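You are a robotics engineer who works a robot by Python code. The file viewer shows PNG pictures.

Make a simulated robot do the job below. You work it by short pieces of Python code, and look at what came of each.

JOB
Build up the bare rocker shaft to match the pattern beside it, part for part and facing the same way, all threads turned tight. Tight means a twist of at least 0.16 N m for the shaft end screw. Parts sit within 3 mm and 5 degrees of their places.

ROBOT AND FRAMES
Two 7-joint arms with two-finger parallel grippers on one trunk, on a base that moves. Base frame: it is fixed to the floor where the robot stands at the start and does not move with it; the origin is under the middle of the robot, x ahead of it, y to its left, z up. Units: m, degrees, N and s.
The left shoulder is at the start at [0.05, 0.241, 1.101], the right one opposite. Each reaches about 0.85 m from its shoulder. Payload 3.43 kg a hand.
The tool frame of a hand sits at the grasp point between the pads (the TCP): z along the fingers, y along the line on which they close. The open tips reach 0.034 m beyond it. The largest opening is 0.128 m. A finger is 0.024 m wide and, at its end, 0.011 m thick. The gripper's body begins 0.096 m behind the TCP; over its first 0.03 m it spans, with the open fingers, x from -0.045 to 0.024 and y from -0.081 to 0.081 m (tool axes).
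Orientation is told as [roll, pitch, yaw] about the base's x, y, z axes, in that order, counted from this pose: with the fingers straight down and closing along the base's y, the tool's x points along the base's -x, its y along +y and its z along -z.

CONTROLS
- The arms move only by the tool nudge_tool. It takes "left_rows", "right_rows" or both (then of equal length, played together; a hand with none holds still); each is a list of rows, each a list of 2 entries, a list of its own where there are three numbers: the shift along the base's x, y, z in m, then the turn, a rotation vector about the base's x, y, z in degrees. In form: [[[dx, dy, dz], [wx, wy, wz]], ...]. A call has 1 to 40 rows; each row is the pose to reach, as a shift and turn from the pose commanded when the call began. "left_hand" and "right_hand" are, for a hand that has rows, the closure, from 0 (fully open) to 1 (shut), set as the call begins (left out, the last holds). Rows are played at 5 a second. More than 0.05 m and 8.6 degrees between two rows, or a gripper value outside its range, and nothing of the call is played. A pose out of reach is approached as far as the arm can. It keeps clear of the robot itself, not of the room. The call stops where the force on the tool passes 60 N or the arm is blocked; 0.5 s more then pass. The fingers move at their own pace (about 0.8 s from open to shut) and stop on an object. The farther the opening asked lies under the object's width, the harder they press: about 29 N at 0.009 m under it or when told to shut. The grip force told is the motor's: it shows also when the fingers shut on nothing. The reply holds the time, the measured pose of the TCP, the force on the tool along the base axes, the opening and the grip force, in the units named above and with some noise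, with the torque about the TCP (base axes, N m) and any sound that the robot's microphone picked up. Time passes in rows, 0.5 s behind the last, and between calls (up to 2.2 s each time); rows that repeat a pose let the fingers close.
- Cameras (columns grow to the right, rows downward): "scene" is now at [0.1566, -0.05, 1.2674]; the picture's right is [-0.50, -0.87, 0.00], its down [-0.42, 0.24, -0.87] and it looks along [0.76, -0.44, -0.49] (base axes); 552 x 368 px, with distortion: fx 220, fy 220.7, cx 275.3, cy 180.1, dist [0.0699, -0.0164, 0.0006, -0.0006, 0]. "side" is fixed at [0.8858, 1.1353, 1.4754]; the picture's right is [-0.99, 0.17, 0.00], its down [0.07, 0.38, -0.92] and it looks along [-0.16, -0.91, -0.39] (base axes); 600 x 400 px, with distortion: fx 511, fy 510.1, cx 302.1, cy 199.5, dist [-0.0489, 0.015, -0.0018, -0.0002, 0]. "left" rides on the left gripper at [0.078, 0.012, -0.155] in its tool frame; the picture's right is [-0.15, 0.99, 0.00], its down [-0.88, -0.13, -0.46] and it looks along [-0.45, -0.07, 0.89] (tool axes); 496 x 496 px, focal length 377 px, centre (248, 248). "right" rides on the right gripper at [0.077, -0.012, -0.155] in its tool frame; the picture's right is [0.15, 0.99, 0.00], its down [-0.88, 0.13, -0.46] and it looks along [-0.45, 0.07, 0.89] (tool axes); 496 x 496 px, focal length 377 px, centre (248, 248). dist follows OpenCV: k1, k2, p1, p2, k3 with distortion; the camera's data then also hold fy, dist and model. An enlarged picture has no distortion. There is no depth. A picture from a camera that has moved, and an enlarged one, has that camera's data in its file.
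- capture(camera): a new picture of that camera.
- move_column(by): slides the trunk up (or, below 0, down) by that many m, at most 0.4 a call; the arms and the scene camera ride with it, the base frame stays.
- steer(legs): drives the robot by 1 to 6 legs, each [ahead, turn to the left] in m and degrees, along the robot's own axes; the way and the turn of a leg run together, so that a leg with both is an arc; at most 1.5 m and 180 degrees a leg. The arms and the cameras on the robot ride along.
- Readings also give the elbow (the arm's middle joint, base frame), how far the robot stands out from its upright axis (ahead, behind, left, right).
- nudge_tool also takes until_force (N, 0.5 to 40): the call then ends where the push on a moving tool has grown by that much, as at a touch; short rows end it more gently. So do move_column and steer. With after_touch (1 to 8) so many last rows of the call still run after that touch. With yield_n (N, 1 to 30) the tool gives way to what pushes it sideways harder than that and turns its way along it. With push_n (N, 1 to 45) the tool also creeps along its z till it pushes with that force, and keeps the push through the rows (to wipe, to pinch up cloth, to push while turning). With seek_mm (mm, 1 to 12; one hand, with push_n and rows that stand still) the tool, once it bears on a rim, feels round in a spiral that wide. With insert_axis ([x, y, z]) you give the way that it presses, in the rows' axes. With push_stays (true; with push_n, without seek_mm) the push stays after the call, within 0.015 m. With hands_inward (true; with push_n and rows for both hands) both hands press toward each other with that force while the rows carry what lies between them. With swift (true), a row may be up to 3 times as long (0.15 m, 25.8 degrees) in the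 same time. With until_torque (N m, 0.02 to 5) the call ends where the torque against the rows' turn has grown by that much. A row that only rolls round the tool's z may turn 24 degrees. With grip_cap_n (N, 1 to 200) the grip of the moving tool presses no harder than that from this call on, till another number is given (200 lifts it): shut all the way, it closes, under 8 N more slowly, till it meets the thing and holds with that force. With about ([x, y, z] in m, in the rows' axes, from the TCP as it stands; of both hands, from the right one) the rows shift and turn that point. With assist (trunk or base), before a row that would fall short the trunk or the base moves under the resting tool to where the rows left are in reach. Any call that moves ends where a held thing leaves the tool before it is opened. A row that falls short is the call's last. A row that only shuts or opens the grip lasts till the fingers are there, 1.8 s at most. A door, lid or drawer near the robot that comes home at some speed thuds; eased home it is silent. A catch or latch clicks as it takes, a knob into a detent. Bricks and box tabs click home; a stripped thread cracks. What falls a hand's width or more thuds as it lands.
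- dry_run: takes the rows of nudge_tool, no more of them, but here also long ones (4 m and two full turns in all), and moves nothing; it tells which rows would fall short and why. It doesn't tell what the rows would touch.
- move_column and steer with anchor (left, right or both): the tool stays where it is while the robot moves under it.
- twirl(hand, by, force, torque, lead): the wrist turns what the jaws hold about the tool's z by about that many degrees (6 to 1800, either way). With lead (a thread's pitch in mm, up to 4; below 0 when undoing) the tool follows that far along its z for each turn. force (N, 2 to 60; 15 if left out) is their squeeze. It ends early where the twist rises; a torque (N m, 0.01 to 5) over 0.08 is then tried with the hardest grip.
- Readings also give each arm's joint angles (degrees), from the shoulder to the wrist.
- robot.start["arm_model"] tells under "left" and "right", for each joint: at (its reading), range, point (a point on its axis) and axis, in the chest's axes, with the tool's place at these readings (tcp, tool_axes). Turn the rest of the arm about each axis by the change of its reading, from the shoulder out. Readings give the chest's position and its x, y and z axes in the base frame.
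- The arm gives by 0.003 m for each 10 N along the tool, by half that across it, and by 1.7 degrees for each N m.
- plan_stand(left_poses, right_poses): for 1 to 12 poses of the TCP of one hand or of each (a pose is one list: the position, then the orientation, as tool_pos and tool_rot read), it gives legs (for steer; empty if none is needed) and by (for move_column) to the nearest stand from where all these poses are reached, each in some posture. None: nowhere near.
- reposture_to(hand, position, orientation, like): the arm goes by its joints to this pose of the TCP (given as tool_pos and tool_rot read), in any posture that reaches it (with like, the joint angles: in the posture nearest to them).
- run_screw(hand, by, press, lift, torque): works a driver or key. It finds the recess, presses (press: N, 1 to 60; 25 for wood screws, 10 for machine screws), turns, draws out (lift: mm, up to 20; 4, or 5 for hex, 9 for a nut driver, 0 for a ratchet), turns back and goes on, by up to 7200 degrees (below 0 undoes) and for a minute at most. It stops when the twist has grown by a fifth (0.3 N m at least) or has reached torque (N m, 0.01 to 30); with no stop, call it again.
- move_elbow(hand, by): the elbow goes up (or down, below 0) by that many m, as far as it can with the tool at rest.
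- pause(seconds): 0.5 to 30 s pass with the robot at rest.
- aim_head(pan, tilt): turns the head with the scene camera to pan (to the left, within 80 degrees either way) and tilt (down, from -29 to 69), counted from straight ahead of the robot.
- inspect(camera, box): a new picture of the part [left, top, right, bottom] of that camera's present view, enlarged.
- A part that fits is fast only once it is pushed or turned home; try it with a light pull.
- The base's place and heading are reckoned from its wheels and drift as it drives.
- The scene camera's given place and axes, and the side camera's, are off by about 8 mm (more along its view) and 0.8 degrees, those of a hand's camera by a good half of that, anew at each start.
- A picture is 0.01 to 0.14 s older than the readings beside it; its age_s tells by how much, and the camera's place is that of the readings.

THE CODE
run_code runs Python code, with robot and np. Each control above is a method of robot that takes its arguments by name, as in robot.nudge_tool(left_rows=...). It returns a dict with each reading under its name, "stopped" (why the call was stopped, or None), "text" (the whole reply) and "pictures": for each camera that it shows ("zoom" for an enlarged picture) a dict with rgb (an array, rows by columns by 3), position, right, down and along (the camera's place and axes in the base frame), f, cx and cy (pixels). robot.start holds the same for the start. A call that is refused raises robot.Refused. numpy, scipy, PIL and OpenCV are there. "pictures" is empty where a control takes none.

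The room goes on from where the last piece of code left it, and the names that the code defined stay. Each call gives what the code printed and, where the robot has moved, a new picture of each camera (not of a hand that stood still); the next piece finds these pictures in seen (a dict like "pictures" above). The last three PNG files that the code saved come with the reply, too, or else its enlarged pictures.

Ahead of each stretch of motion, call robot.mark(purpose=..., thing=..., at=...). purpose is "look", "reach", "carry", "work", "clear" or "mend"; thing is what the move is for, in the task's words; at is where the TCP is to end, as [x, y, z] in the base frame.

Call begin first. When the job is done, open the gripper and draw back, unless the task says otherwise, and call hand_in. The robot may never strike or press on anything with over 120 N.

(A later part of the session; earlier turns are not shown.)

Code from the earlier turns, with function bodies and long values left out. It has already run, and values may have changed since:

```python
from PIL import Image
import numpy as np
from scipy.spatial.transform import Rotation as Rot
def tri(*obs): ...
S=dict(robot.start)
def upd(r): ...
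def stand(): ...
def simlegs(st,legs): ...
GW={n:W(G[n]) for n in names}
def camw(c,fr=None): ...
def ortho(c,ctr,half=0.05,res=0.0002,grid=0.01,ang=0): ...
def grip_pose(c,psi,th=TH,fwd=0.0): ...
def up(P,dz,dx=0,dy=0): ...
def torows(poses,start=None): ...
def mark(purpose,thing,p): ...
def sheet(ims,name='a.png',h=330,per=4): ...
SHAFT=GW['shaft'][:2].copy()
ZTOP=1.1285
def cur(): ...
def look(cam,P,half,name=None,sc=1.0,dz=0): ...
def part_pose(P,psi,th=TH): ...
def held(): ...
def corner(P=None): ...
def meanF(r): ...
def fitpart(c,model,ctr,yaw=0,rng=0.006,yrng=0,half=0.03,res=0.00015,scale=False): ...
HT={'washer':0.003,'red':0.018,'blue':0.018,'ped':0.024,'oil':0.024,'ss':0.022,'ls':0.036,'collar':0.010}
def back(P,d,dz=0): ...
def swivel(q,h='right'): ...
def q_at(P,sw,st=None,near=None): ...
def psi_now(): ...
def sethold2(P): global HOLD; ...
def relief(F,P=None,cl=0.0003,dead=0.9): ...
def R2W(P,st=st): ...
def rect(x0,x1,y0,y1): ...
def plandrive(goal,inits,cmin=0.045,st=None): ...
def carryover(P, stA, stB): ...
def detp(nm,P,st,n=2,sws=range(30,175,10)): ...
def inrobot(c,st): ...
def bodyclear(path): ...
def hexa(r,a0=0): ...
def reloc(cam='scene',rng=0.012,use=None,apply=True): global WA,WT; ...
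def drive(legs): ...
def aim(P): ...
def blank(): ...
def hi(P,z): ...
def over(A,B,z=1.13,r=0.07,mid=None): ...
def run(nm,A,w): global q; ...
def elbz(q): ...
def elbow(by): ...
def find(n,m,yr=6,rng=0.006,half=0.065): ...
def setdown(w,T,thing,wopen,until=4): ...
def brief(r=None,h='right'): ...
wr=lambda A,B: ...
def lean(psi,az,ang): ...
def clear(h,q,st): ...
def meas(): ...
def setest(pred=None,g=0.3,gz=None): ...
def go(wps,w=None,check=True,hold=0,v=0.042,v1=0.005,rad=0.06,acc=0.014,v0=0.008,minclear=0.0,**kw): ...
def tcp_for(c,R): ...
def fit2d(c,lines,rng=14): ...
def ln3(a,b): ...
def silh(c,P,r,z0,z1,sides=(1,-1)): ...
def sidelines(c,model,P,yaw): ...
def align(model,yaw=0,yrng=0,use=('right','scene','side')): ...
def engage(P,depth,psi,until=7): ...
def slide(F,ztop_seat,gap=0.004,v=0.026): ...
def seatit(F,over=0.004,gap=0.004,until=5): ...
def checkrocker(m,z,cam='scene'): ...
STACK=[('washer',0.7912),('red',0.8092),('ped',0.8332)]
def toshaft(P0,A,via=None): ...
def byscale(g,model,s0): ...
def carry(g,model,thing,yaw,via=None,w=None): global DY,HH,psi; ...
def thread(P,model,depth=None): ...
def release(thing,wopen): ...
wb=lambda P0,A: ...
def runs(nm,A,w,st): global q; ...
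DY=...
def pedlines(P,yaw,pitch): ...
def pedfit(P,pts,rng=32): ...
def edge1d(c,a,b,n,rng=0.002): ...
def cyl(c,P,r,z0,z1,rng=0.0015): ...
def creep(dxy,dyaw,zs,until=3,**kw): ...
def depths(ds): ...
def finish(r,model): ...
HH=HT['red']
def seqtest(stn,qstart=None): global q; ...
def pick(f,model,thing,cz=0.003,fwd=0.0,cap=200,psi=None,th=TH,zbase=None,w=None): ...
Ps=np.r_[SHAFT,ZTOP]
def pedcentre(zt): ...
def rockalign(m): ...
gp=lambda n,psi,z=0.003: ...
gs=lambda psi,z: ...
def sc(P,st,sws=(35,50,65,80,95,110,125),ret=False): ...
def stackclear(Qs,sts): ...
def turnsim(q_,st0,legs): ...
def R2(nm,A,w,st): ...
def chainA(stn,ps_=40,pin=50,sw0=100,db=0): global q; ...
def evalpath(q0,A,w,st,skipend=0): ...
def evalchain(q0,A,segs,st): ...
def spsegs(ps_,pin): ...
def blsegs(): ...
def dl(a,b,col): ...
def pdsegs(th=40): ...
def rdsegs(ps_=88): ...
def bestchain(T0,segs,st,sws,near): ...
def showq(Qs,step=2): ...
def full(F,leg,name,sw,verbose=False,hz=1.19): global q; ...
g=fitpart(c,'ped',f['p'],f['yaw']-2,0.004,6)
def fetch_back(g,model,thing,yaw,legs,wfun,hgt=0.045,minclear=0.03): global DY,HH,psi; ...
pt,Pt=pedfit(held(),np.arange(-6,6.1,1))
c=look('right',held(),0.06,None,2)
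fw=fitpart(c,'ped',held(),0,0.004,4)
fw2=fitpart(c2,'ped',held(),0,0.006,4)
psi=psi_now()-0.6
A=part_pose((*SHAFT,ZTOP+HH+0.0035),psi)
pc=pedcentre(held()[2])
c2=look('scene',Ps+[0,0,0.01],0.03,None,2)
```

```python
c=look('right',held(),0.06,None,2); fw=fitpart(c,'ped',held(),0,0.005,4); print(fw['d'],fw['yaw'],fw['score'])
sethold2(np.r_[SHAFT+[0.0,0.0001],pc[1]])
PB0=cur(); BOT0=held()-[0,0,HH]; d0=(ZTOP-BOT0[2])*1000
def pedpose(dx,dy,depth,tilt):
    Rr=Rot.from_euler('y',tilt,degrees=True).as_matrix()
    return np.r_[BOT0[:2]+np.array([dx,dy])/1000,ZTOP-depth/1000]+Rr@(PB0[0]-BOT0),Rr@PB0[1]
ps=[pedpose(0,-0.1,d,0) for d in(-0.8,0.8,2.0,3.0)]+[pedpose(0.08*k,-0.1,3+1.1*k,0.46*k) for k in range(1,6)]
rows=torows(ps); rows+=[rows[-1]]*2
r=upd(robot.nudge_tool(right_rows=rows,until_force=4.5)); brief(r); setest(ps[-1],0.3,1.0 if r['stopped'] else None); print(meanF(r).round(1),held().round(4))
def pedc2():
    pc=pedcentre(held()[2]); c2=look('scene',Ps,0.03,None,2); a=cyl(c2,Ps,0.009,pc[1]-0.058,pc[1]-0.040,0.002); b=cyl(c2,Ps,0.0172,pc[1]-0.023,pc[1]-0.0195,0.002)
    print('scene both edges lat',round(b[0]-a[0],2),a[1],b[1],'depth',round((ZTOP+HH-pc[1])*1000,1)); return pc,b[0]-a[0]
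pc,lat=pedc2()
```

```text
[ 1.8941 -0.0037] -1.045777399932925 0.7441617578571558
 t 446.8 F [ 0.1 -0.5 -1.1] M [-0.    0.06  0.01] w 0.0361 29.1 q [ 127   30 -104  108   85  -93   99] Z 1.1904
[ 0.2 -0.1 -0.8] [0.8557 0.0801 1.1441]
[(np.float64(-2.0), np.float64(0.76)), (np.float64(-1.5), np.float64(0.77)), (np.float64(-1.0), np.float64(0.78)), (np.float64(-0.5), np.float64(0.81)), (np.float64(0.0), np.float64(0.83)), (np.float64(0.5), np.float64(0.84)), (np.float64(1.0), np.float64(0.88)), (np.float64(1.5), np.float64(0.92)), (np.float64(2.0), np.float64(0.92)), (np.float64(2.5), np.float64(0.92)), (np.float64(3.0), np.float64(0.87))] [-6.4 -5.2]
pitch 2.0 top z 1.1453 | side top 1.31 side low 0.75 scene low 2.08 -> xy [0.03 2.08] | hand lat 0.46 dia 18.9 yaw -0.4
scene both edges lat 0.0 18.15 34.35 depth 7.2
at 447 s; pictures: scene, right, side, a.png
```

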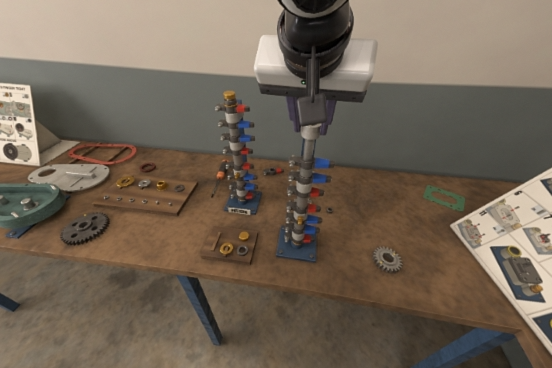

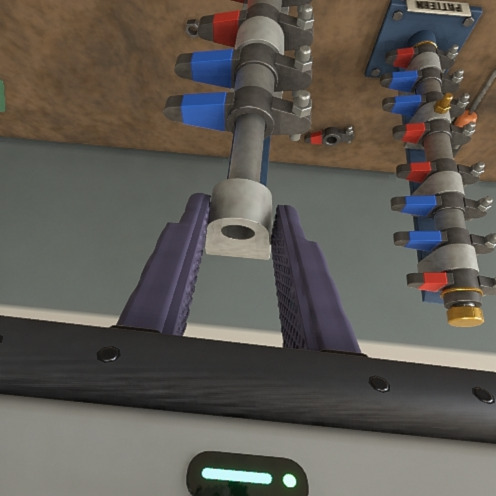

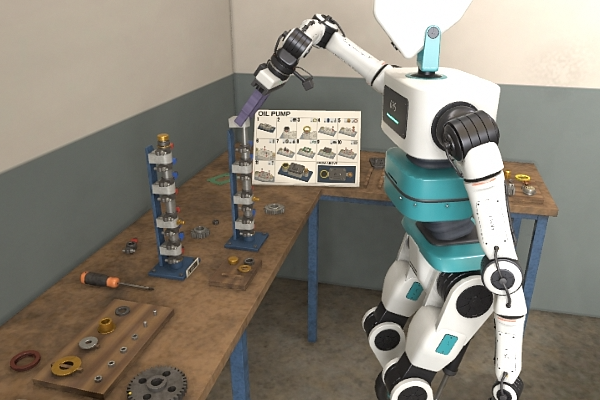

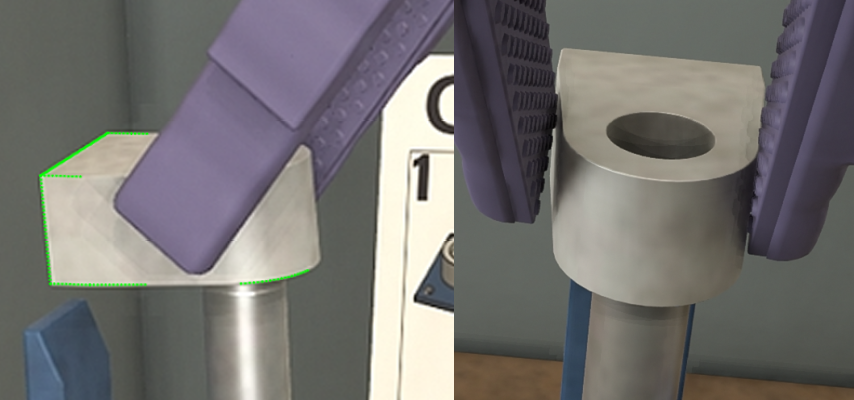

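```python
P0=cur()
app=[up(P0,-d/1000) for d in(0.8,1.5,2.1,2.7,3.3,3.9,4.5,5.2)]
aft=[up(app[-1],-dz/1000,dx/1000) for dx,dz in((-0.2,0.4),(-0.5,0.6),(-0.8,0.7),(-1.1,0.8),(-1.4,0.9),(-1.6,1.0),(-1.2,1.2),(-0.9,1.3))]
r=upd(robot.nudge_tool(right_rows=torows(app+aft),until_force=2.5,after_touch=8)); brief(r); print(r['stopped']); setest(aft[-1],0.3,1.0); print(meanF(r).round(1),held().round(4))
pc,lat=pedc2()
```

```text
stopped:  ['a touch in row 7; it went on from row 9']
 t 450.6 F [ 0.1  1.6 -0.5] M [0.06 0.04 0.01] w 0.0361 29.6 q [ 127   31 -104  109   84  -93  100] Z 1.1904
None
[ 0.1  1.6 -0.5] [0.8549 0.0801 1.1398]
[(np.float64(-2.0), np.float64(0.72)), (np.float64(-1.5), np.float64(0.74)), (np.float64(-1.0), np.float64(0.76)), (np.float64(-0.5), np.float64(0.78)), (np.float64(0.0), np.float64(0.8)), (np.float64(0.5), np.float64(0.84)), (np.float64(1.0), np.float64(0.87)), (np.float64(1.5), np.float64(0.92)), (np.float64(2.0), np.float64(0.93)), (np.float64(2.5), np.float64(0.93)), (np.float64(3.0), np.float64(0.89))] [-3.5 -5.3]
pitch 2.0 top z 1.141 | side top 0.65 side low 0.1 scene low -1.12 -> xy [ 0.53 -1.14] | hand lat 0.12 dia 19.0 yaw 0.1
scene both edges lat 0.0 18.15 34.55 depth 11.5
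at 451 s; pictures: scene, right, side, a.png
```

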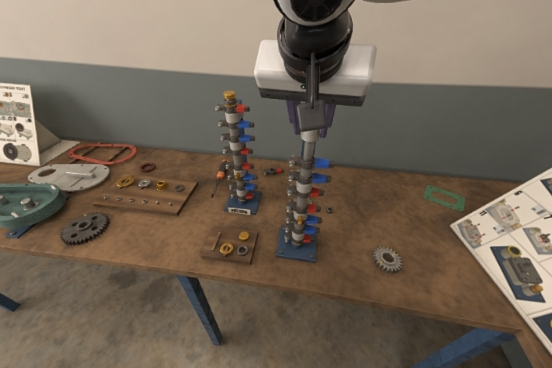

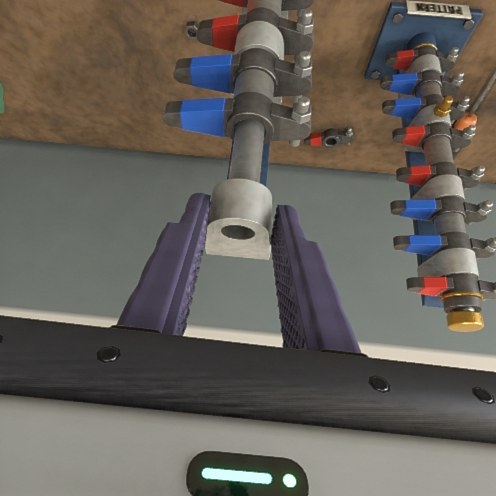

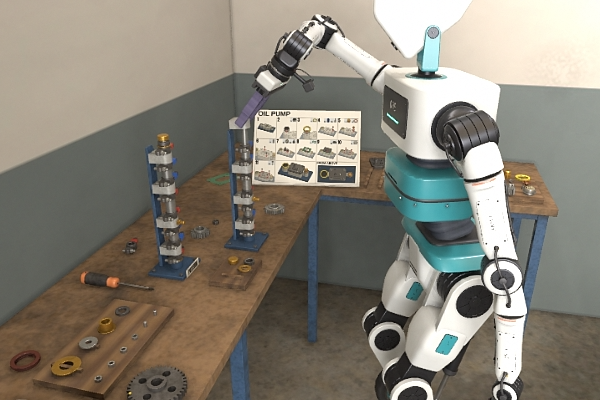

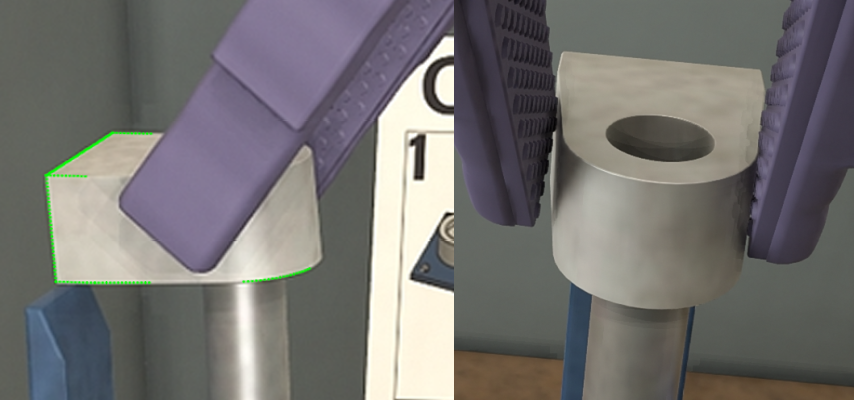

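```python
P0=cur(); piv=held()+Rot.from_euler('y',2.0,degrees=True).apply([0,0,-0.0225]); ps=[]
for a,d in((0.3,1.2),(0.9,2.8),(1.5,4.5),(2.0,6.2),(2.1,8),(2.1,10),(2.1,12.5),(2.1,16),(2.1,20),(2.1,24),(2.1,27)):
    Rr=Rot.from_euler('y',-a,degrees=True).as_matrix(); ps.append((piv+Rr@(P0[0]-piv)+[0.0,0.0003,-d/1000],Rr@P0[1]))
rows=torows(ps); rows+=[rows[-1]]*2
r=upd(robot.nudge_tool(right_rows=rows,until_force=6)); brief(r); setest(ps[-1],0.3,1.0 if r['stopped'] else None); print(meanF(r).round(1),held().round(4))
r=finish(r,'ped') if not r['stopped'] else None
print(STACK[-1],corner())
pt,_=pedfit(held(),[-6,-3,0,3,6])
```

```text
t 453.4 F [ 0.1 -2.1  0.7] M [-0.02  0.04 -0.05] w 0.0361 28.5 q [ 124   30 -106  113   80  -92  105] Z 1.1894
[-0.1 -1.9 -0.6] [0.8541 0.0804 1.1126]
sim n 3 err 0.0 qend [ 123.   30. -106.  114.   78.  -91.  106.] margin 24 {'shaft': 0.089}
 t 454.6 F [-0.8  0.1 -0.4] M [ 0.01  0.04 -0.03] w 0.0361 28.5 q [ 123   30 -106  114   78  -91  106] Z 1.1894
  off mm [ 0.1  0.3 -0.9] deg [ 0.1 -0.   0.1]
  meanF [-0.2 -0.8 -0.5] part [0.8542 0.0804 1.0963]
stopped: stopped in row 4 (right hand): the force on the tool changed by as much as was asked; the commanded pose now l []
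 t 456.2 F [0.3 0.  0.7] M [ 0.    0.   -0.02] w 0.0361 28.1 q [ 122   31 -107  115   77  -91  107] Z 1.1894
  off mm [0.  0.4 2.4] deg [ 0.1 -0.2 -0. ]
  part [0.8542 0.0808 1.0917]
  expected 1.0932
('ped', 1.0932) [0.8517 0.0826 1.0741]
[(-6, np.float64(0.77)), (-3, np.float64(0.8)), (0, np.float64(0.95)), (3, np.float64(0.75)), (6, np.float64(0.65))] [ 0.  -8.5]
at 456 s; pictures: scene, right, side, a.png
```

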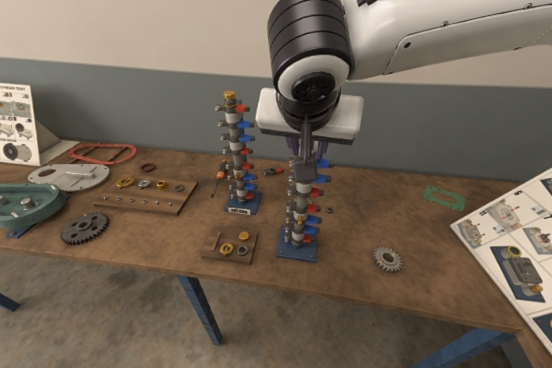

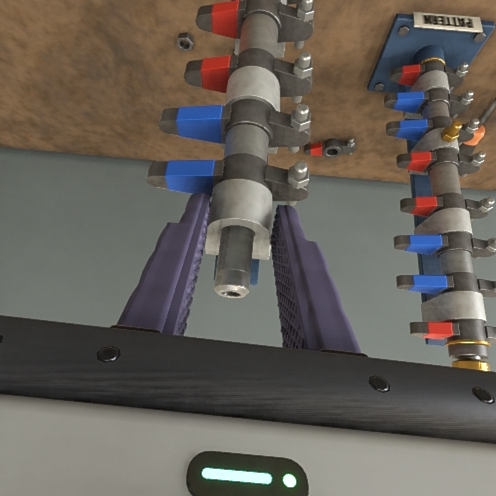

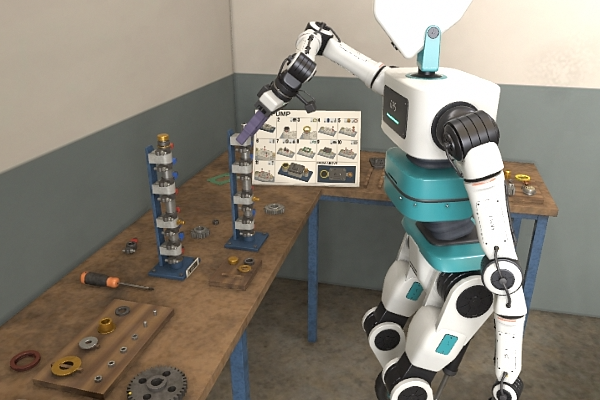

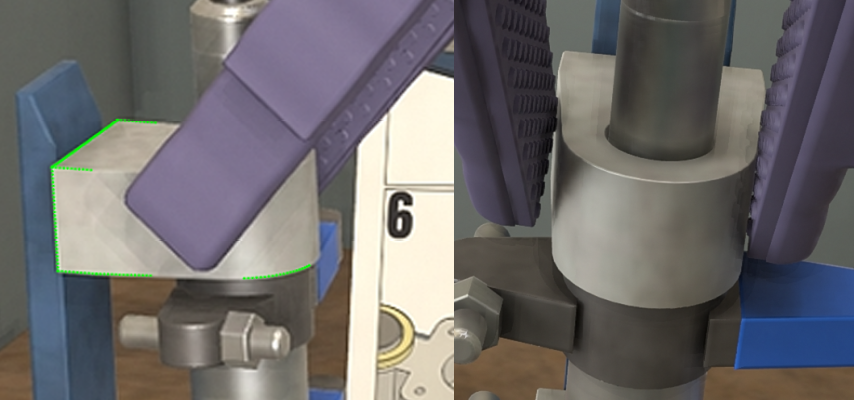

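```python
def td(c,psi): return grip_pose(c,psi,0)
TASK3={'redIn':[[gs(74,1.15),gs(74,1.096)]],'wPick':[[gp('w2',45,0.02)]],'wIn':[[gs(65,1.15),gs(65,1.11)]],'cPick':[[gp('collar',45,0.017)]],
 'sPick':[[td((*GW['screw'][:2],0.778),p)] for p in(0,45,90,135,180)],'sIn':[[td((*SHAFT,1.17),p),td((*SHAFT,1.13),p)] for p in(90,135,180)]}
print(list(TASK3))
for Z in(1.191,1.225):
 for x in(0.24,0.28,0.32,0.36):
  for y in(0.0,0.06,0.12):
    for h in(12,20,28):
        st=(x,y,h,Z); v=[max(min(sc(P,st,sws=(50,65,80,95,110,125,140)) for P in alt) for alt in vv) for k,vv in TASK3.items()]
        if min(v)>8: print(st,' '.join('%4d'%s for s in v))
```

```text
['redIn', 'wPick', 'wIn', 'cPick', 'sPick', 'sIn']
(0.24, 0.06, 28, 1.191)   41   51   41   40   21   15
(0.24, 0.12, 20, 1.191)   39   49   42   40   22   14
(0.24, 0.12, 28, 1.191)   39   41   40   37   25   11
(0.28, 0.0, 28, 1.191)   39   40   36   40    9   16
(0.28, 0.06, 20, 1.191)   42   40   39   40   17   16
(0.28, 0.06, 28, 1.191)   36   44   32   38   22   15
(0.28, 0.12, 12, 1.191)   40   41   44   40   16   15
(0.28, 0.12, 20, 1.191)   40   42   37   37   23   17
(0.28, 0.12, 28, 1.191)   35   35   31   30   17   13
(0.32, 0.0, 28, 1.191)   30   38   27   40   17   19
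(0.32, 0.06, 20, 1.191)   34   39   30   39   17   19
(0.32, 0.06, 28, 1.191)   27   38   24   32   13   16
(0.32, 0.12, 12, 1.191)   40   41   36   37   20   18
(0.32, 0.12, 20, 1.191)   33   36   28   30   18   18
(0.32, 0.12, 28, 1.191)   26   29   22   24   13   14
(0.36, 0.0, 20, 1.191)   29   26   27   34   12   19
(0.36, 0.0, 28, 1.191)   22   36   20   37    8   21
(0.36, 0.06, 12, 1.191)   33   28   29   37   13   19
(0.36, 0.06, 20, 1.191)   25   37   22   34   11   21
(0.36, 0.12, 12, 1.191)   31   37   27   31   16   21
(0.36, 0.12, 20, 1.191)   24   30   20   25   11   18
(0.24, 0.06, 28, 1.225)   44   49   39   40   12   15
(0.24, 0.12, 20, 1.225)   42   48   44   40   13   18
(0.24, 0.12, 28, 1.225)   42   46   38   40   27   16
(0.28, 0.06, 28, 1.225)   34   49   30   40   24   16
(0.28, 0.12, 12, 1.225)   43   38   43   40   12   20
(0.28, 0.12, 20, 1.225)   40   46   35   40   25   17
(0.28, 0.12, 28, 1.225)   33   39   28   34   22   17
(0.32, 0.0, 28, 1.225)   28   37   25   40   17   21
(0.32, 0.06, 20, 1.225)   32   37   28   40   18   22
(0.32, 0.06, 28, 1.225)   25   43   21   37   15   17
(0.32, 0.12, 12, 1.225)   38   38   33   40   20   23
(0.32, 0.12, 20, 1.225)   30   40   26   35   20   17
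(0.32, 0.12, 28, 1.225)   24   33   20   29   15   18
(0.36, 0.0, 20, 1.225)   27   25   24   32    9   24
(0.36, 0.0, 28, 1.225)   20   34   17   40   10   22
(0.36, 0.06, 12, 1.225)   31   26   27   34   11   24
(0.36, 0.06, 20, 1.225)   23   35   20   38   13   23
(0.36, 0.12, 12, 1.225)   28   38   24   36   13   24
(0.36, 0.12, 20, 1.225)   22   35   17   29   12   18
at 456 s; pictures: none, as the robot has not moved
```

```python
B=cur(); st0=stand(); legs=[[0.205,4.5]]
T=grip_pose((0.85,-0.01,1.16),50)
Gp=gp('redA',88); Gn=up(Gp,0.055)
q=np.array(S['right_joint angles'],float); print(swivel(q))
Wl=[back(B,0.05,0.035)+(0.03,),hi(back(B,0.055),1.17)+(0.03,),T]
R2('lift',B,Wl,st0)
Fs=turnsim(q,st0,legs); Tn=carryover(T,st0,Fs); print(Tn[0]); q1=q.copy()
for sw in(None,85):
    q=q1.copy() if sw is None else q_at(Tn,sw,Fs,q1)
    B_=R2('down',Tn,[up(Gn,0.14,-0.03,-0.03)+(0.06,),Gn,Gp],Fs)
    leg=[-0.185,-7]; N=tuple(simlegs(Fs,[leg])[-1])+(Fs[3],); A=gs(74.4,1.19); AC=carryover(A,N,Fs); print(AC[0])
    R2('up',B_,[up(Gp,0.06,-0.006)+(0.03,),up(Gp,0.385,-0.04,-0.02)+(0.07,),AC],Fs); turnsim(q,Fs,[leg]); R2('in',A,[gs(74.4,1.096)],N)
```

```text
112.72778288582268
lift sim n 13 err 0.0 qend [125.  72. -92. 117. 101. -74.  19.] margin 18 {'shaft': 0.097, 'self': 0.093}
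     sw 81 stack 0.005 elbow z 1.255
  drive body 0.04 stack 0.043 {'pattern': 0.075} end [ 0.499  0.135 25.134  1.189]
[1.0349 0.1019 1.1938]
down sim n 14 err 0.0 qend [ 69.  35. -93.  45. 131. -49. -76.] margin 28 {'bench': 0.086, 'wall': 0.028, 'pattern': 0.065}
     sw 98 stack 0.074 elbow z 1.093
[1.0187 0.1998 1.2238]
up sim n 15 err 0.0 qend [124.  55. -94.  99. 120. -70.  -8.] margin 34 {'wall': 0.03, 'pattern': 0.028}
     sw 89 stack 0.088 elbow z 1.297
  drive body 0.04 stack 0.062 {'pattern': 0.029} end [ 0.328  0.067 18.134  1.189]
in sim n 5 err 0.0 qend [ 116.   60. -100.  109.  112.  -59.   -8.] margin 35 {'shaft': 0.098}
     sw 92 stack 0.002 elbow z 1.262
down sim n 14 err 0.0 qend [ 71.  35. -99.  45. 137. -47. -78.] margin 27 {'bench': 0.086, 'wall': 0.028, 'pattern': 0.065}
     sw 103 stack 0.074 elbow z 1.102
[1.0187 0.1998 1.2238]
up sim n 15 err 0.0 qend [ 131.   54. -104.   99.  124.  -66.  -11.] margin 28 {'wall': 0.03, 'pattern': 0.028}
     sw 94 stack 0.089 elbow z 1.315
  drive body 0.04 stack 0.062 {'pattern': 0.029} end [ 0.328  0.067 18.134  1.189]
in sim n 5 err 0.0 qend [ 124.   59. -109.  109.  116.  -55.  -10.] margin 35 {'shaft': 0.098}
     sw 98 stack 0.002 elbow z 1.282
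at 456 s; pictures: none, as the robot has not moved
```

```python
B=release('pedestal',0.046)
T=grip_pose((0.85,-0.01,1.165),50)
go([back(B,0.05,0.035)+(0.03,),hi(back(B,0.055),1.175)+(0.03,),T],v1=0.012,minclear=0.03)
checkrocker('blue',1.0692); checkrocker('blue',1.0292)
mark('reach','red rocker arm',Gp[0])
drive([[0.202,4.3]]); reloc()
q=np.array(S['right_joint angles'],float); Tn=cur(); Fs=stand()
B_=R2('down',Tn,[up(Gn,0.14,-0.03,-0.03)+(0.06,),Gn,Gp],Fs)
```

```text
t 457.1 F [ 0.4  0.6 -0.1] M [-0.01 -0.   -0.02] w 0.0462 0.0 q [ 122   31 -106  114   77  -91  107] Z 1.1894
sim n 12 err 0.0 qend [125.  71. -91. 116. 102. -75.  19.] margin 18 {'shaft': 0.097, 'self': 0.092}
 t 459.8 F [-0.5  0.1  0.5] M [0.   0.   0.02] w 0.0462 0.1 q [123  71 -89 116 101 -76  20] Z 1.1891
  off mm [-0.9  0.3  0.7] deg [-0.   0.  -0.1]
  stack blue 1.069 d [0.2 0.5] yaw 89.6 0.67
  stack blue 1.029 d [0.6 0.5] yaw 90.0 0.78
 t 461.7 F [ 0.1  0.1 -0.1] M [0.01 0.   0.03] w 0.0462 0.0 q [123  72 -89 116 101 -76  20] Z 1.1893
 stand [ 0.495  0.133 25.234  1.189]
reloc turn 0.03 shift at shaft mm [1.7 0.2] {'shaft': 0.3, 'sFL': 0.2, 'sFR': 0.2, 'sBL': 0.3, 'pFR': 0.2, 'collar': 0.4, 'w2': 0.2}
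 stand [ 0.496  0.133 25.262  1.189]
down sim n 14 err 0.0 qend [ 68.  34. -90.  43. 129. -50. -76.] margin 29 {'bench': 0.086, 'wall': 0.028, 'pattern': 0.065}
     sw 96 stack 0.072 elbow z 1.09
at 462 s; pictures: scene, right, left, side, 1501_zoom.png, 1503_zoom.png, 1505_zoom.png
```

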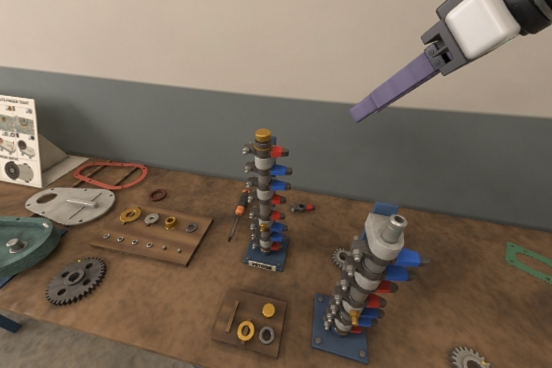

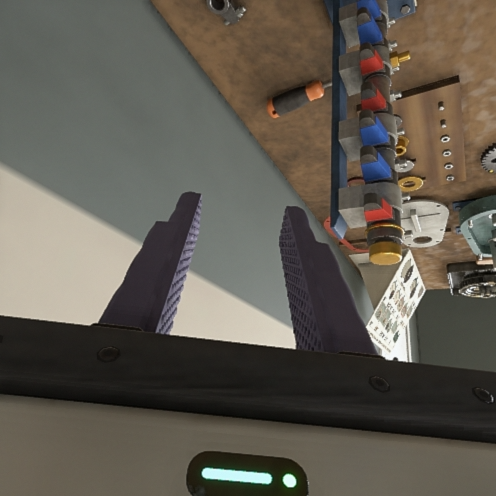

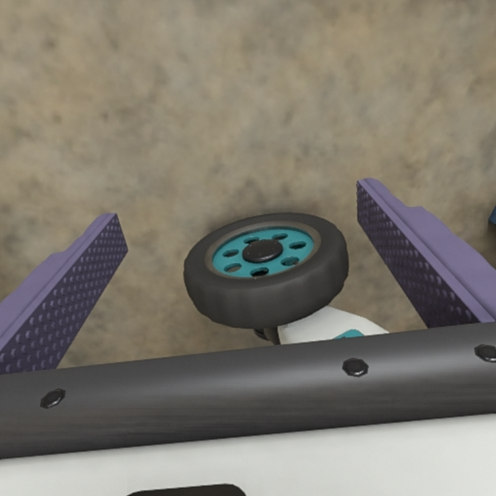

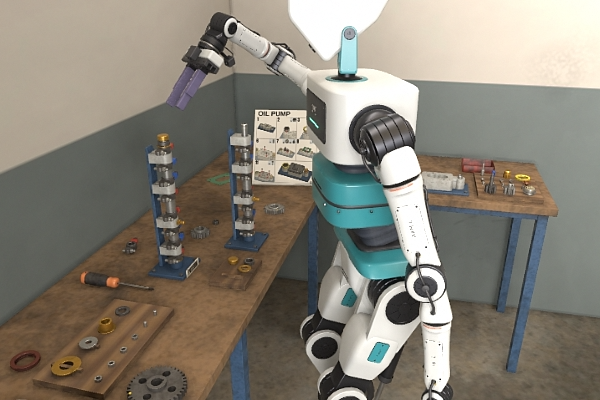

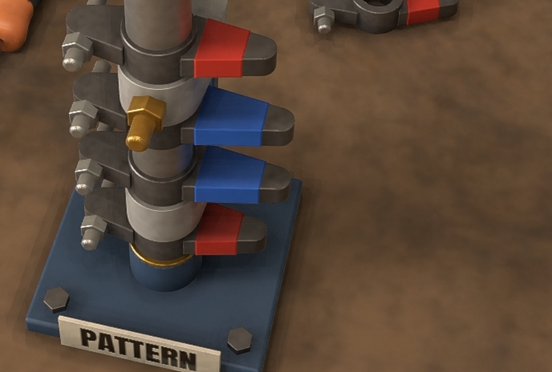

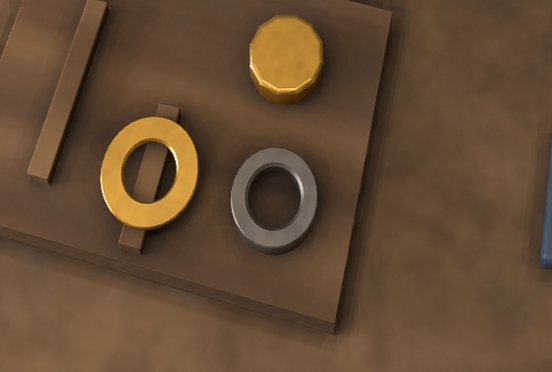

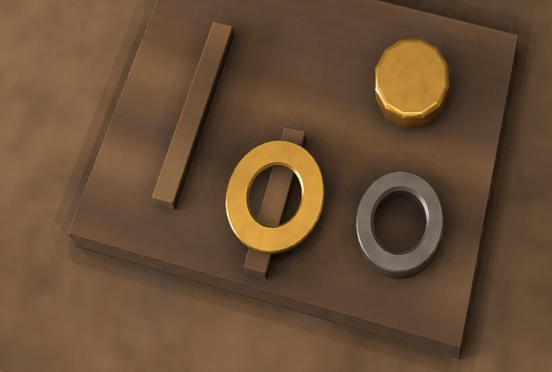

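```python
c=look('scene',GW['screw'],0.02,None,2); imS=ortho(c,GW['screw'],0.022,0.00005,0); Image.fromarray(imS).save('b.png'); cS=c
go([up(Gn,0.14,-0.03,-0.03)+(0.06,),Gn],minclear=0.02)
GW['redA']=np.r_[GW['redA'][:2],0.778]; f=find('redA','red')
```

```text
sim n 13 err 0.0 qend [ 74.  40. -92.  53. 126. -51. -68.] margin 29 {'wall': 0.028, 'pattern': 0.065}
 t 464.6 F [-0.5  0.3 -0.2] M [-0.03 -0.01  0.03] w 0.0462 0.1 q [ 74  40 -91  53 126 -51 -68] Z 1.1893
  off mm [ 0.5 -0.3 -1.1] deg [ 0.1  0.  -0. ]
redA [1.1816 0.2066 0.778 ] d [-0.3  2. ] yaw 103.4 score 0.85
at 465 s; pictures: scene, right, side, b.png, a.png
```

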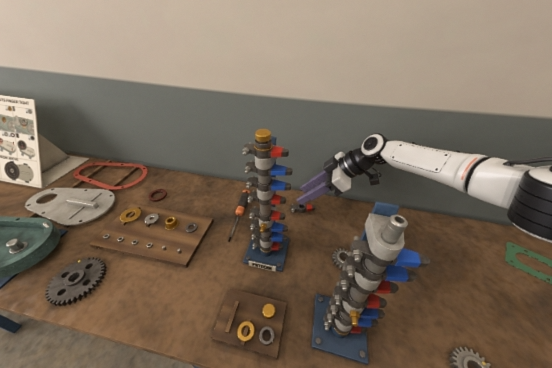

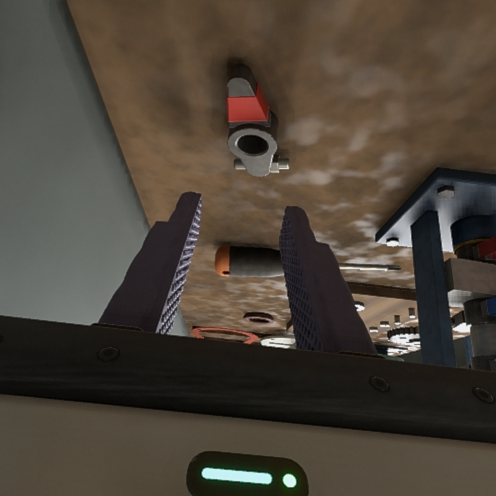

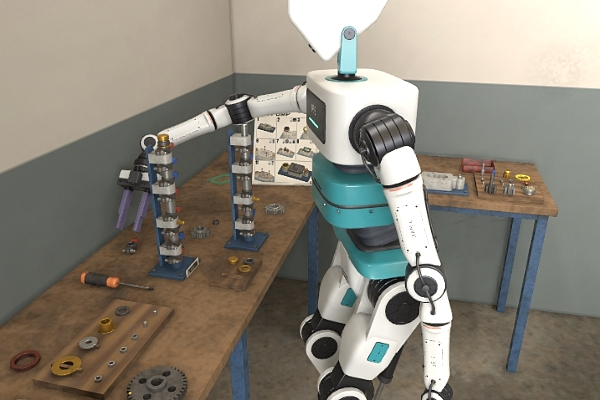

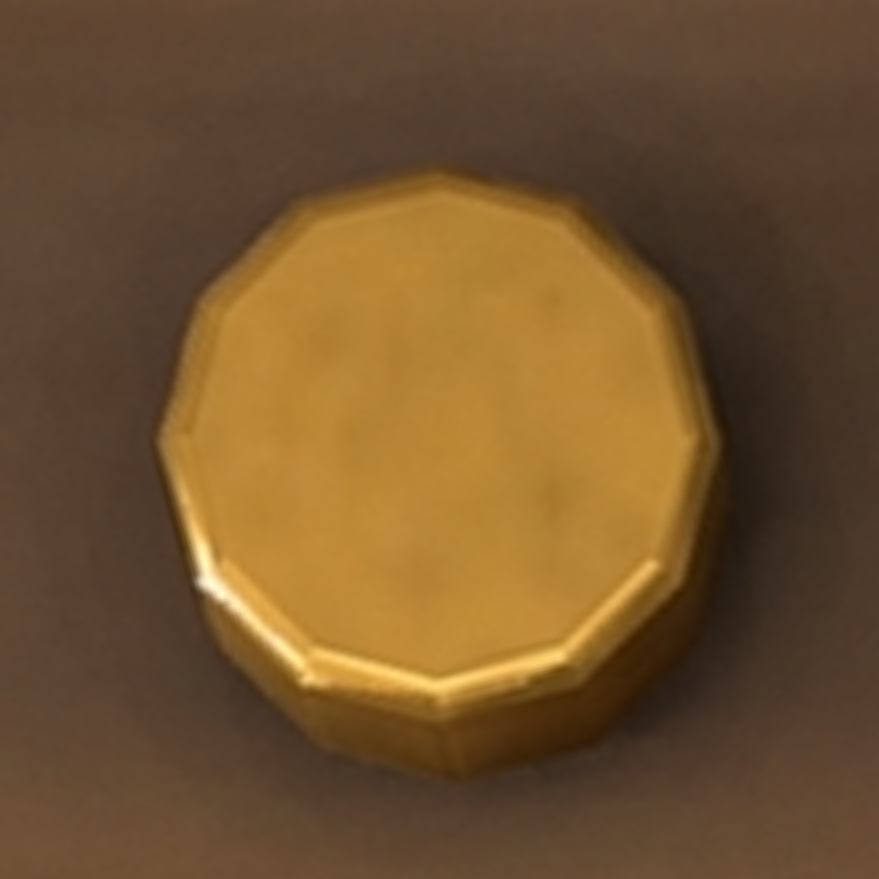

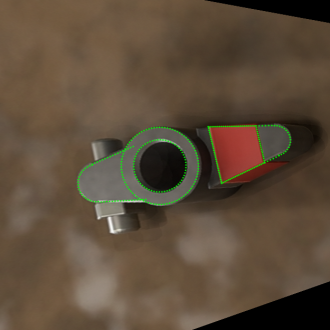

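```python
g=pick(f,'red','red rocker arm',psi=94,fwd=-0.001)
q=np.array(S['right_joint angles'],float); Fs=stand(); P0=cur()
leg=[-0.185,-7]; N=tuple(simlegs(Fs,[leg])[-1])+(Fs[3],); A=gs(90-g['dy'],1.19); AC=carryover(A,N,Fs); print(AC[0])
R2('up',P0,[up(P0,0.06,-0.006)+(0.03,),up(P0,0.385,-0.04,-0.02)+(0.07,),AC],Fs); turnsim(q,Fs,[leg]); R2('in',A,[gs(90-g['dy'],1.096)],N)
```

```text
sim n 5 err 0.0 qend [ 68.  29. -87.  32. 130. -59. -85.] margin 30 {'bench': 0.086, 'wall': 0.018, 'shaft': 0.079}
 t 466.0 F [-0.   0.3 -0.9] M [-0.03 -0.03 -0.01] w 0.0462 0.1 q [ 67  30 -86  34 128 -58 -84] Z 1.1893
  off mm [-0.6  0.4  0. ] deg [-0.  0.  0.]
 t 467.0 F [0.4 0.6 0.2] M [ 0.01  0.   -0.01] w 0.0292 28.9 q [ 67  30 -86  34 128 -58 -84] Z 1.1893
held at [-1.9 -0.5 15. ] yaw 104.1 psi 94.0 score 0.89
[1.0195 0.2003 1.2238]
up sim n 15 err 0.0 qend [117.  54. -87.  95. 120. -74. -15.] margin 36 {'wall': 0.021, 'shaft': 0.093, 'pattern': 0.028}
     sw 84 stack 0.074 elbow z 1.281
  drive body 0.042 stack 0.061 {'pattern': 0.029} end [ 0.325  0.064 18.262  1.189]
in sim n 5 err 0.0 qend [109.  59. -91. 105. 114. -63. -16.] margin 39 {'shaft': 0.099}
     sw 88 stack 0.002 elbow z 1.245
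at 467 s; pictures: scene, right, side, a.png
```

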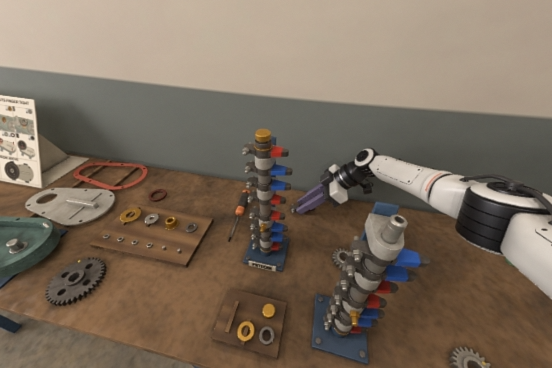

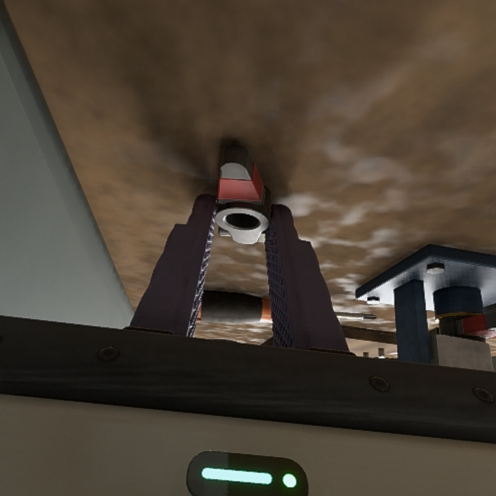

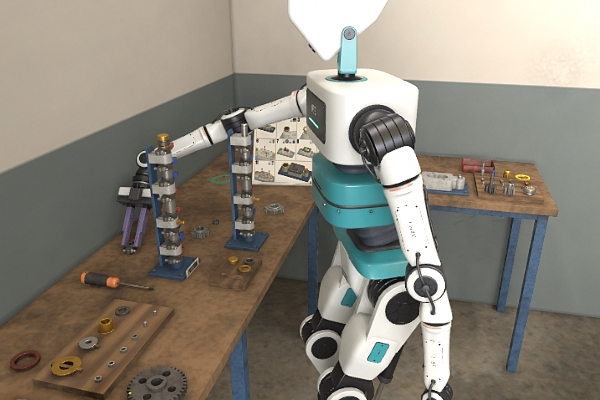

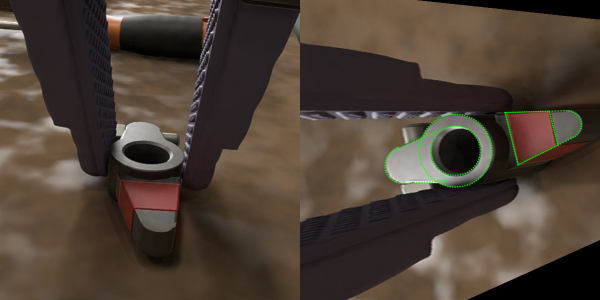

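```python
fetch_back(g,'red','red rocker arm',90,[[-0.185,-7]],lambda P0,AC:[up(P0,0.06,-0.006)+(0.03,),up(P0,0.385,-0.04,-0.02)+(0.07,),AC],hgt=0.06,minclear=0.015)
A=part_pose((*SHAFT,ZTOP+HH+0.016),psi)
go([up(A,0.016)+(0.01,),A],v=0.016,minclear=0.02)
o,cs=rockalign('red')
```

```text
sim n 15 err 0.0 qend [117.  53. -87.  95. 120. -74. -15.] margin 36 {'wall': 0.02, 'shaft': 0.093, 'pattern': 0.028}
 t 470.4 F [-0.7  0.2 -2.1] M [-0.02 -0.03 -0.01] w 0.0292 28.9 q [119  53 -88  95 121 -74 -15] Z 1.1893
  off mm [-0.9 -0.1  0.4] deg [-0.1  0.   0.1]
 t 472.2 F [ 0.3 -0.7 -1.5] M [-0.03 -0.    0.01] w 0.0292 28.6 q [118  54 -88  96 121 -74 -15] Z 1.1901
 stand [ 0.327  0.065 18.062  1.19 ]
reloc turn -0.17 shift at shaft mm [-0.9 -1.3] {'shaft': 0.4, 'sFL': 0.3, 'sFR': 0.1, 'sBL': 13.7, 'pFR': 0.2, 'pBR': 0.1, 'gear': 0.3, 'collar': 0.3, 'w2': 0.4}
 stand [ 0.326  0.065 17.89   1.19 ]
 held [0.8535 0.0773 1.2062]
sim n 4 err 0.0 qend [115.  56. -90. 100. 118. -68. -16.] margin 43 {}
 t 473.5 F [-0.3  0.5 -2.2] M [-0.03 -0.01  0.02] w 0.0292 28.8 q [114  56 -89 100 118 -69 -15] Z 1.1901
  off mm [0.1 0.2 0.5] deg [-0.   0.  -0.1]
  right part d [ 0.3 -0.1] shaft d [-3.8 -2.9] yaw 90.3 sc 0.8 0.53
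  scene part d [-3.   3.2] shaft d [ 0.9 -0.4] yaw 89.9 sc 0.41 0.89
 side px [-10.6  11.2] sc 0.41 0.69
 tri - model mm [ 1.   3.6 -2. ] res [0.0003, 0.0003, 0.0004] part-shaft [1.1 3.8]
[(np.float64(-0.55), np.float64(18.9), array([-0.99,  0.13])), (np.float64(0.58), np.float64(16.35), array([-0.99,  0.13]))]
model [ 0.1  0.2 34.5] hand [ 0.4  0.1 34.5] scene [-2.9  3.4 34.5]
at 473 s; pictures: scene, right, left, side, a.png
```

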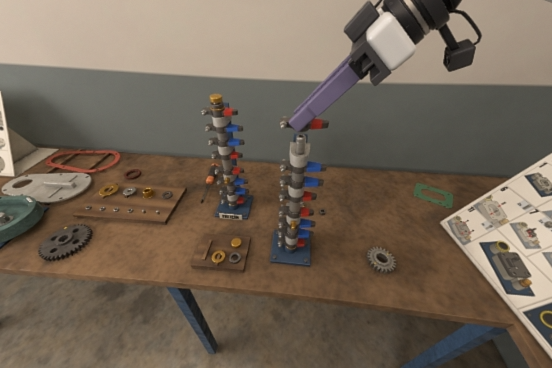

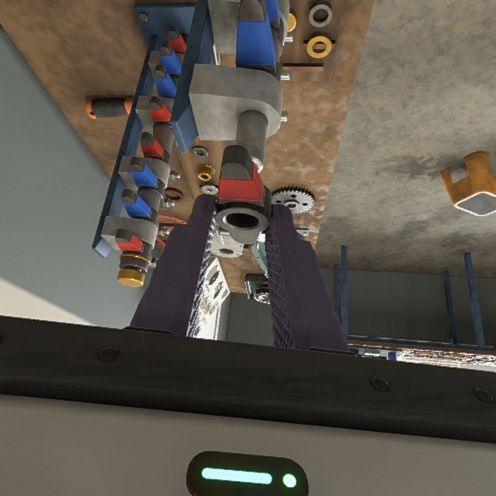

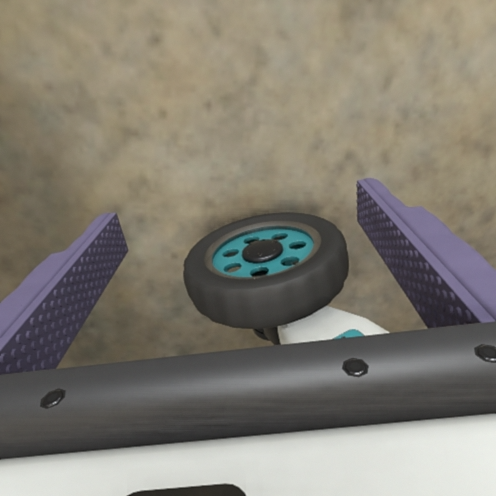

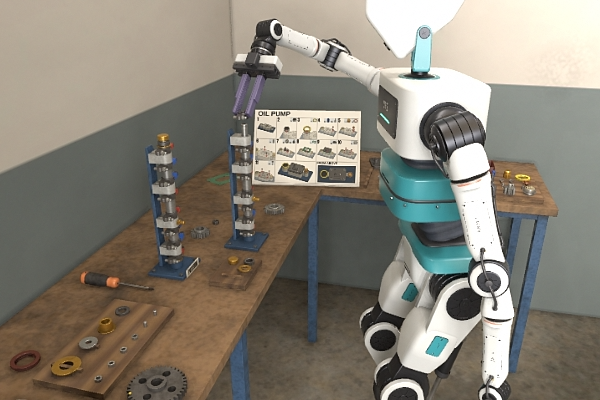

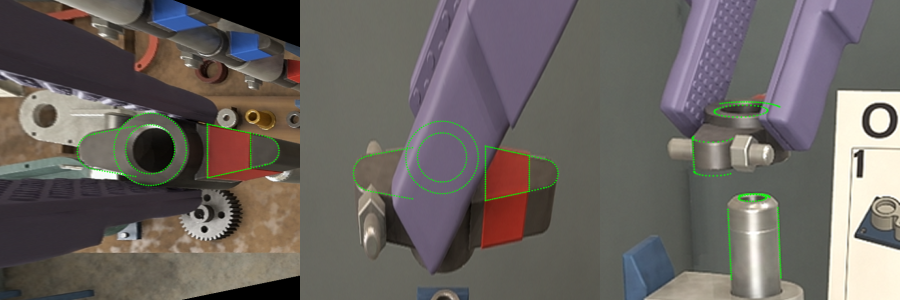

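```python
P=np.r_[SHAFT+[-0.0001,0.0035],held()[2]-0.0019]
psi=psi_now()-0.3
r=thread(P,'red'); print(STACK[-1])
g_=checkrocker('red',STACK[-1][1]) if r else None
```

```text
sim n 8 err 0.0 qend [111.  58. -91. 104. 115. -65. -16.] margin 40 {}
 t 475.6 F [-0.7  1.9 -1.7] M [0.01 0.03 0.03] w 0.0292 29.0 q [111  58 -92 104 116 -64 -16] Z 1.1901
  off mm [ 0.1  0.3 -0.4] deg [-0.   0.   0.1]
  meanF [-0.2  2.2 -2.4] part [0.8544 0.0803 1.1261]
sim n 2 err 0.0 qend [110.  59. -93. 105. 115. -63. -16.] margin 39 {}
 t 476.6 F [-0.8  0.4 -2.9] M [-0.03  0.01  0.04] w 0.0292 28.8 q [110  58 -92 104 115 -63 -16] Z 1.1901
  off mm [0.  0.5 0.4] deg [-0.1  0.   0.1]
  meanF [ 0.2  1.1 -1.7] part [0.8543 0.0814 1.1156]
stopped: stopped in row 5 (right hand): the force on the tool changed by as much as was asked; the commanded pose now l []
 t 478.2 F [0.3 0.9 1. ] M [ 0.03  0.04 -0.02] w 0.0292 29.2 q [110  59 -92 105 114 -62 -16] Z 1.1901
  off mm [-0.3  0.1  3.8] deg [ 0.1 -0.  -0. ]
  part [0.8541 0.0819 1.1111]
  expected 1.1112
('red', 1.1112)
  stack red 1.111 d [0.5 0.5] yaw 89.0 0.58
at 478 s; pictures: scene, right, side, 1570_zoom.png
```

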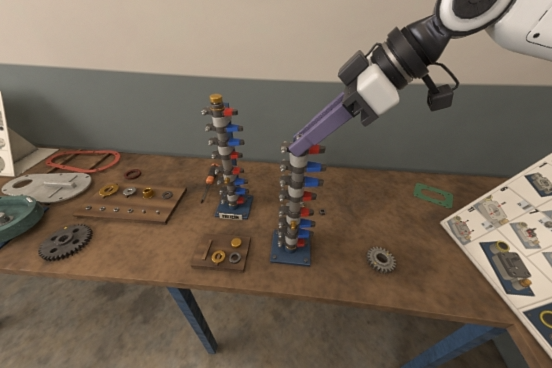

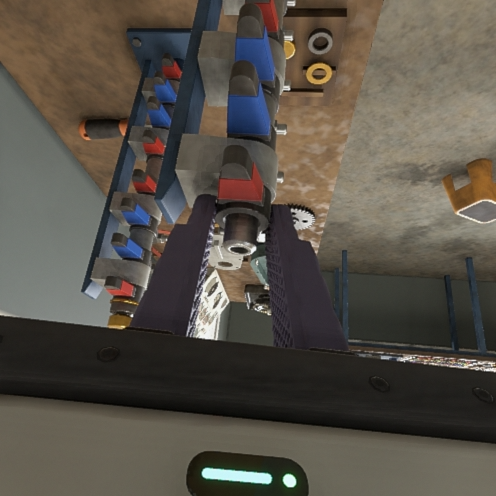

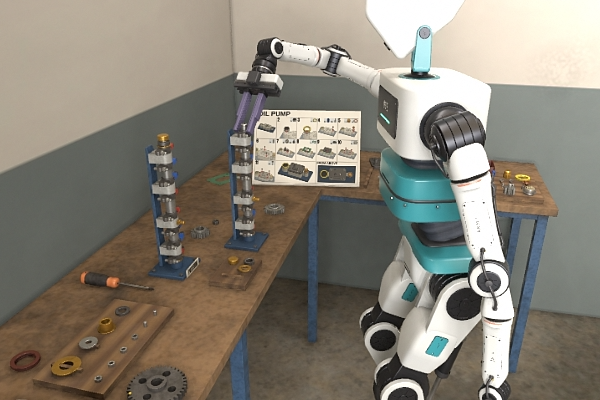

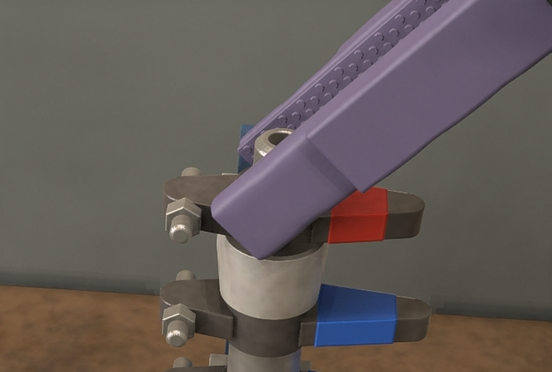

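```python
ims=[]
for n_,m_ in(('w2','washer'),('collar','collar'),('screw','screw')):
    c=look('scene',GW[n_],0.035,None,2); fs=fitpart(c,m_,GW[n_],0,0.004); c2=look('right',GW[n_],0.035,None,2); fr=fitpart(c2,m_,GW[n_],0,0.006); c3=look('side',GW[n_],0.035,None,2); f3=fitpart(c3,m_,GW[n_],0,0.006)
    P_,e_=tri((camw(c),*fs['uv']),(camw(c2),*fr['uv'])); print(n_,fs['p'],round(fs['score'],2),fr['p'],round(fr['score'],2),f3['p'],round(f3['score'],2),'tri',P_,e_); ims.append(fs['im'])
sheet(ims,h=260)
B=cur(); stn=stand(); q=np.array(S['right_joint angles'],float); print(swivel(q))
Gp=gp('w2',45,0.018); Gn=up(Gp,0.05)
Ww=[back(B,0.018,0.055)+(0.025,),grip_pose((0.80,0.15,1.165),62)+(0.06,),hi(Gn,1.03)+(0.06,),Gn]
Qs=runs('to washer',B,Ww+[Gp],stn); print([stackclear([a],stn) for a in Qs],swivel(q))
A=gs(65,1.145); R2('up',Gp,[up(Gp,0.24)+(0.08,),up(A,0.03,-0.03,0.09)+(0.04,),up(A,0.016)+(0.012,),A],stn)
R2('in',A,[gs(65,1.11)],stn)
```

```text
w2 [0.7996 0.272  0.7851] 0.95 [0.7998 0.2731 0.7851] 0.98 [0.8001 0.2714 0.7851] 0.81 tri [0.7997 0.2722 0.7856] [0.0004, 0.0004]
collar [0.8028 0.2278 0.784 ] 0.84 [0.8025 0.2287 0.784 ] 0.98 [0.8028 0.228  0.784 ] 0.63 tri [0.8025 0.2278 0.7848] [0.0002, 0.0002]
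screw [0.8475 0.2349 0.7868] 0.78 [0.8463 0.2353 0.7868] 0.53 [0.847  0.2345 0.7868] 0.73 tri [0.8464 0.2344 0.7882] [0.0002, 0.0002]
88.74988523823893
to washer sim n 17 err 0.0 qend [  85.   10. -122.   97.   31.  -50.   94.] margin 25 {'shaft': 0.064, 'self': 0.072}
[0.001, 0.014, 0.028, 0.037, 0.045, 0.045, 0.051, 0.053, 0.048, 0.058, 0.063, 0.063, 0.063, 0.057, 0.056, 0.057, 0.057] 110.00866385353434
up sim n 16 err 0.0 qend [123.  57. -98. 109. 109. -63.   7.] margin 25 {'shaft': 0.068, 'self': 0.073}
     sw 92 stack 0.028 elbow z 1.287
in sim n 3 err 0.0 qend [ 120.   59. -100.  113.  105.  -59.    8.] margin 31 {}
     sw 94 stack 0.001 elbow z 1.274
at 478 s; pictures: a.png
```

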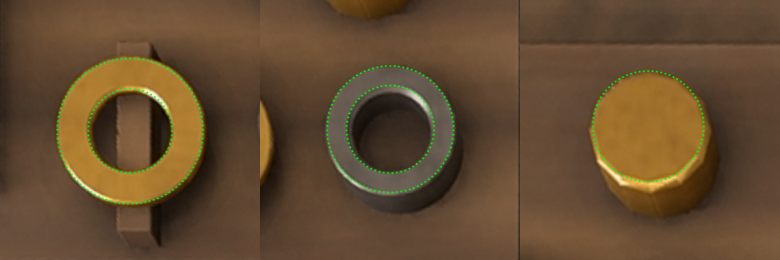

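```python
B=release('red rocker arm',0.0365)
mark('reach','brass washer',Gp[0])
Ww=[back(B,0.018,0.055)+(0.025,),grip_pose((0.80,0.15,1.165),62)+(0.06,),hi(Gn,1.03)+(0.06,),Gn]
go(Ww,minclear=0.03)
GW['w2']=np.array([0.7997,0.2722,0.7857]); f=find('w2','washer',yr=0,half=0.05)
c=look('side',(*SHAFT,1.1),0.05,None,2); Image.fromarray(c['rgb']).save('b.png')
```

```text
t 479.0 F [ 0.8 -0.6 -0.6] M [-0.01  0.01  0.01] w 0.0363 0.0 q [110  59 -92 105 114 -62 -16] Z 1.1901
sim n 16 err 0.0 qend [  92.   12. -120.  103.   38.  -52.   92.] margin 27 {'shaft': 0.063, 'self': 0.076}
 t 482.8 F [ 0.3 -0.2  0.1] M [ 0.02 -0.03 -0.05] w 0.0363 0.0 q [  90   12 -118  102   38  -54   90] Z 1.1902
  off mm [ 0.9 -0.2  0.4] deg [-0.1 -0.  -0. ]
w2 [0.7996 0.2726 0.7857] d [-0.1  0.4] yaw 0.0 score 0.91
at 483 s; pictures: scene, right, side, a.png, b.png
```

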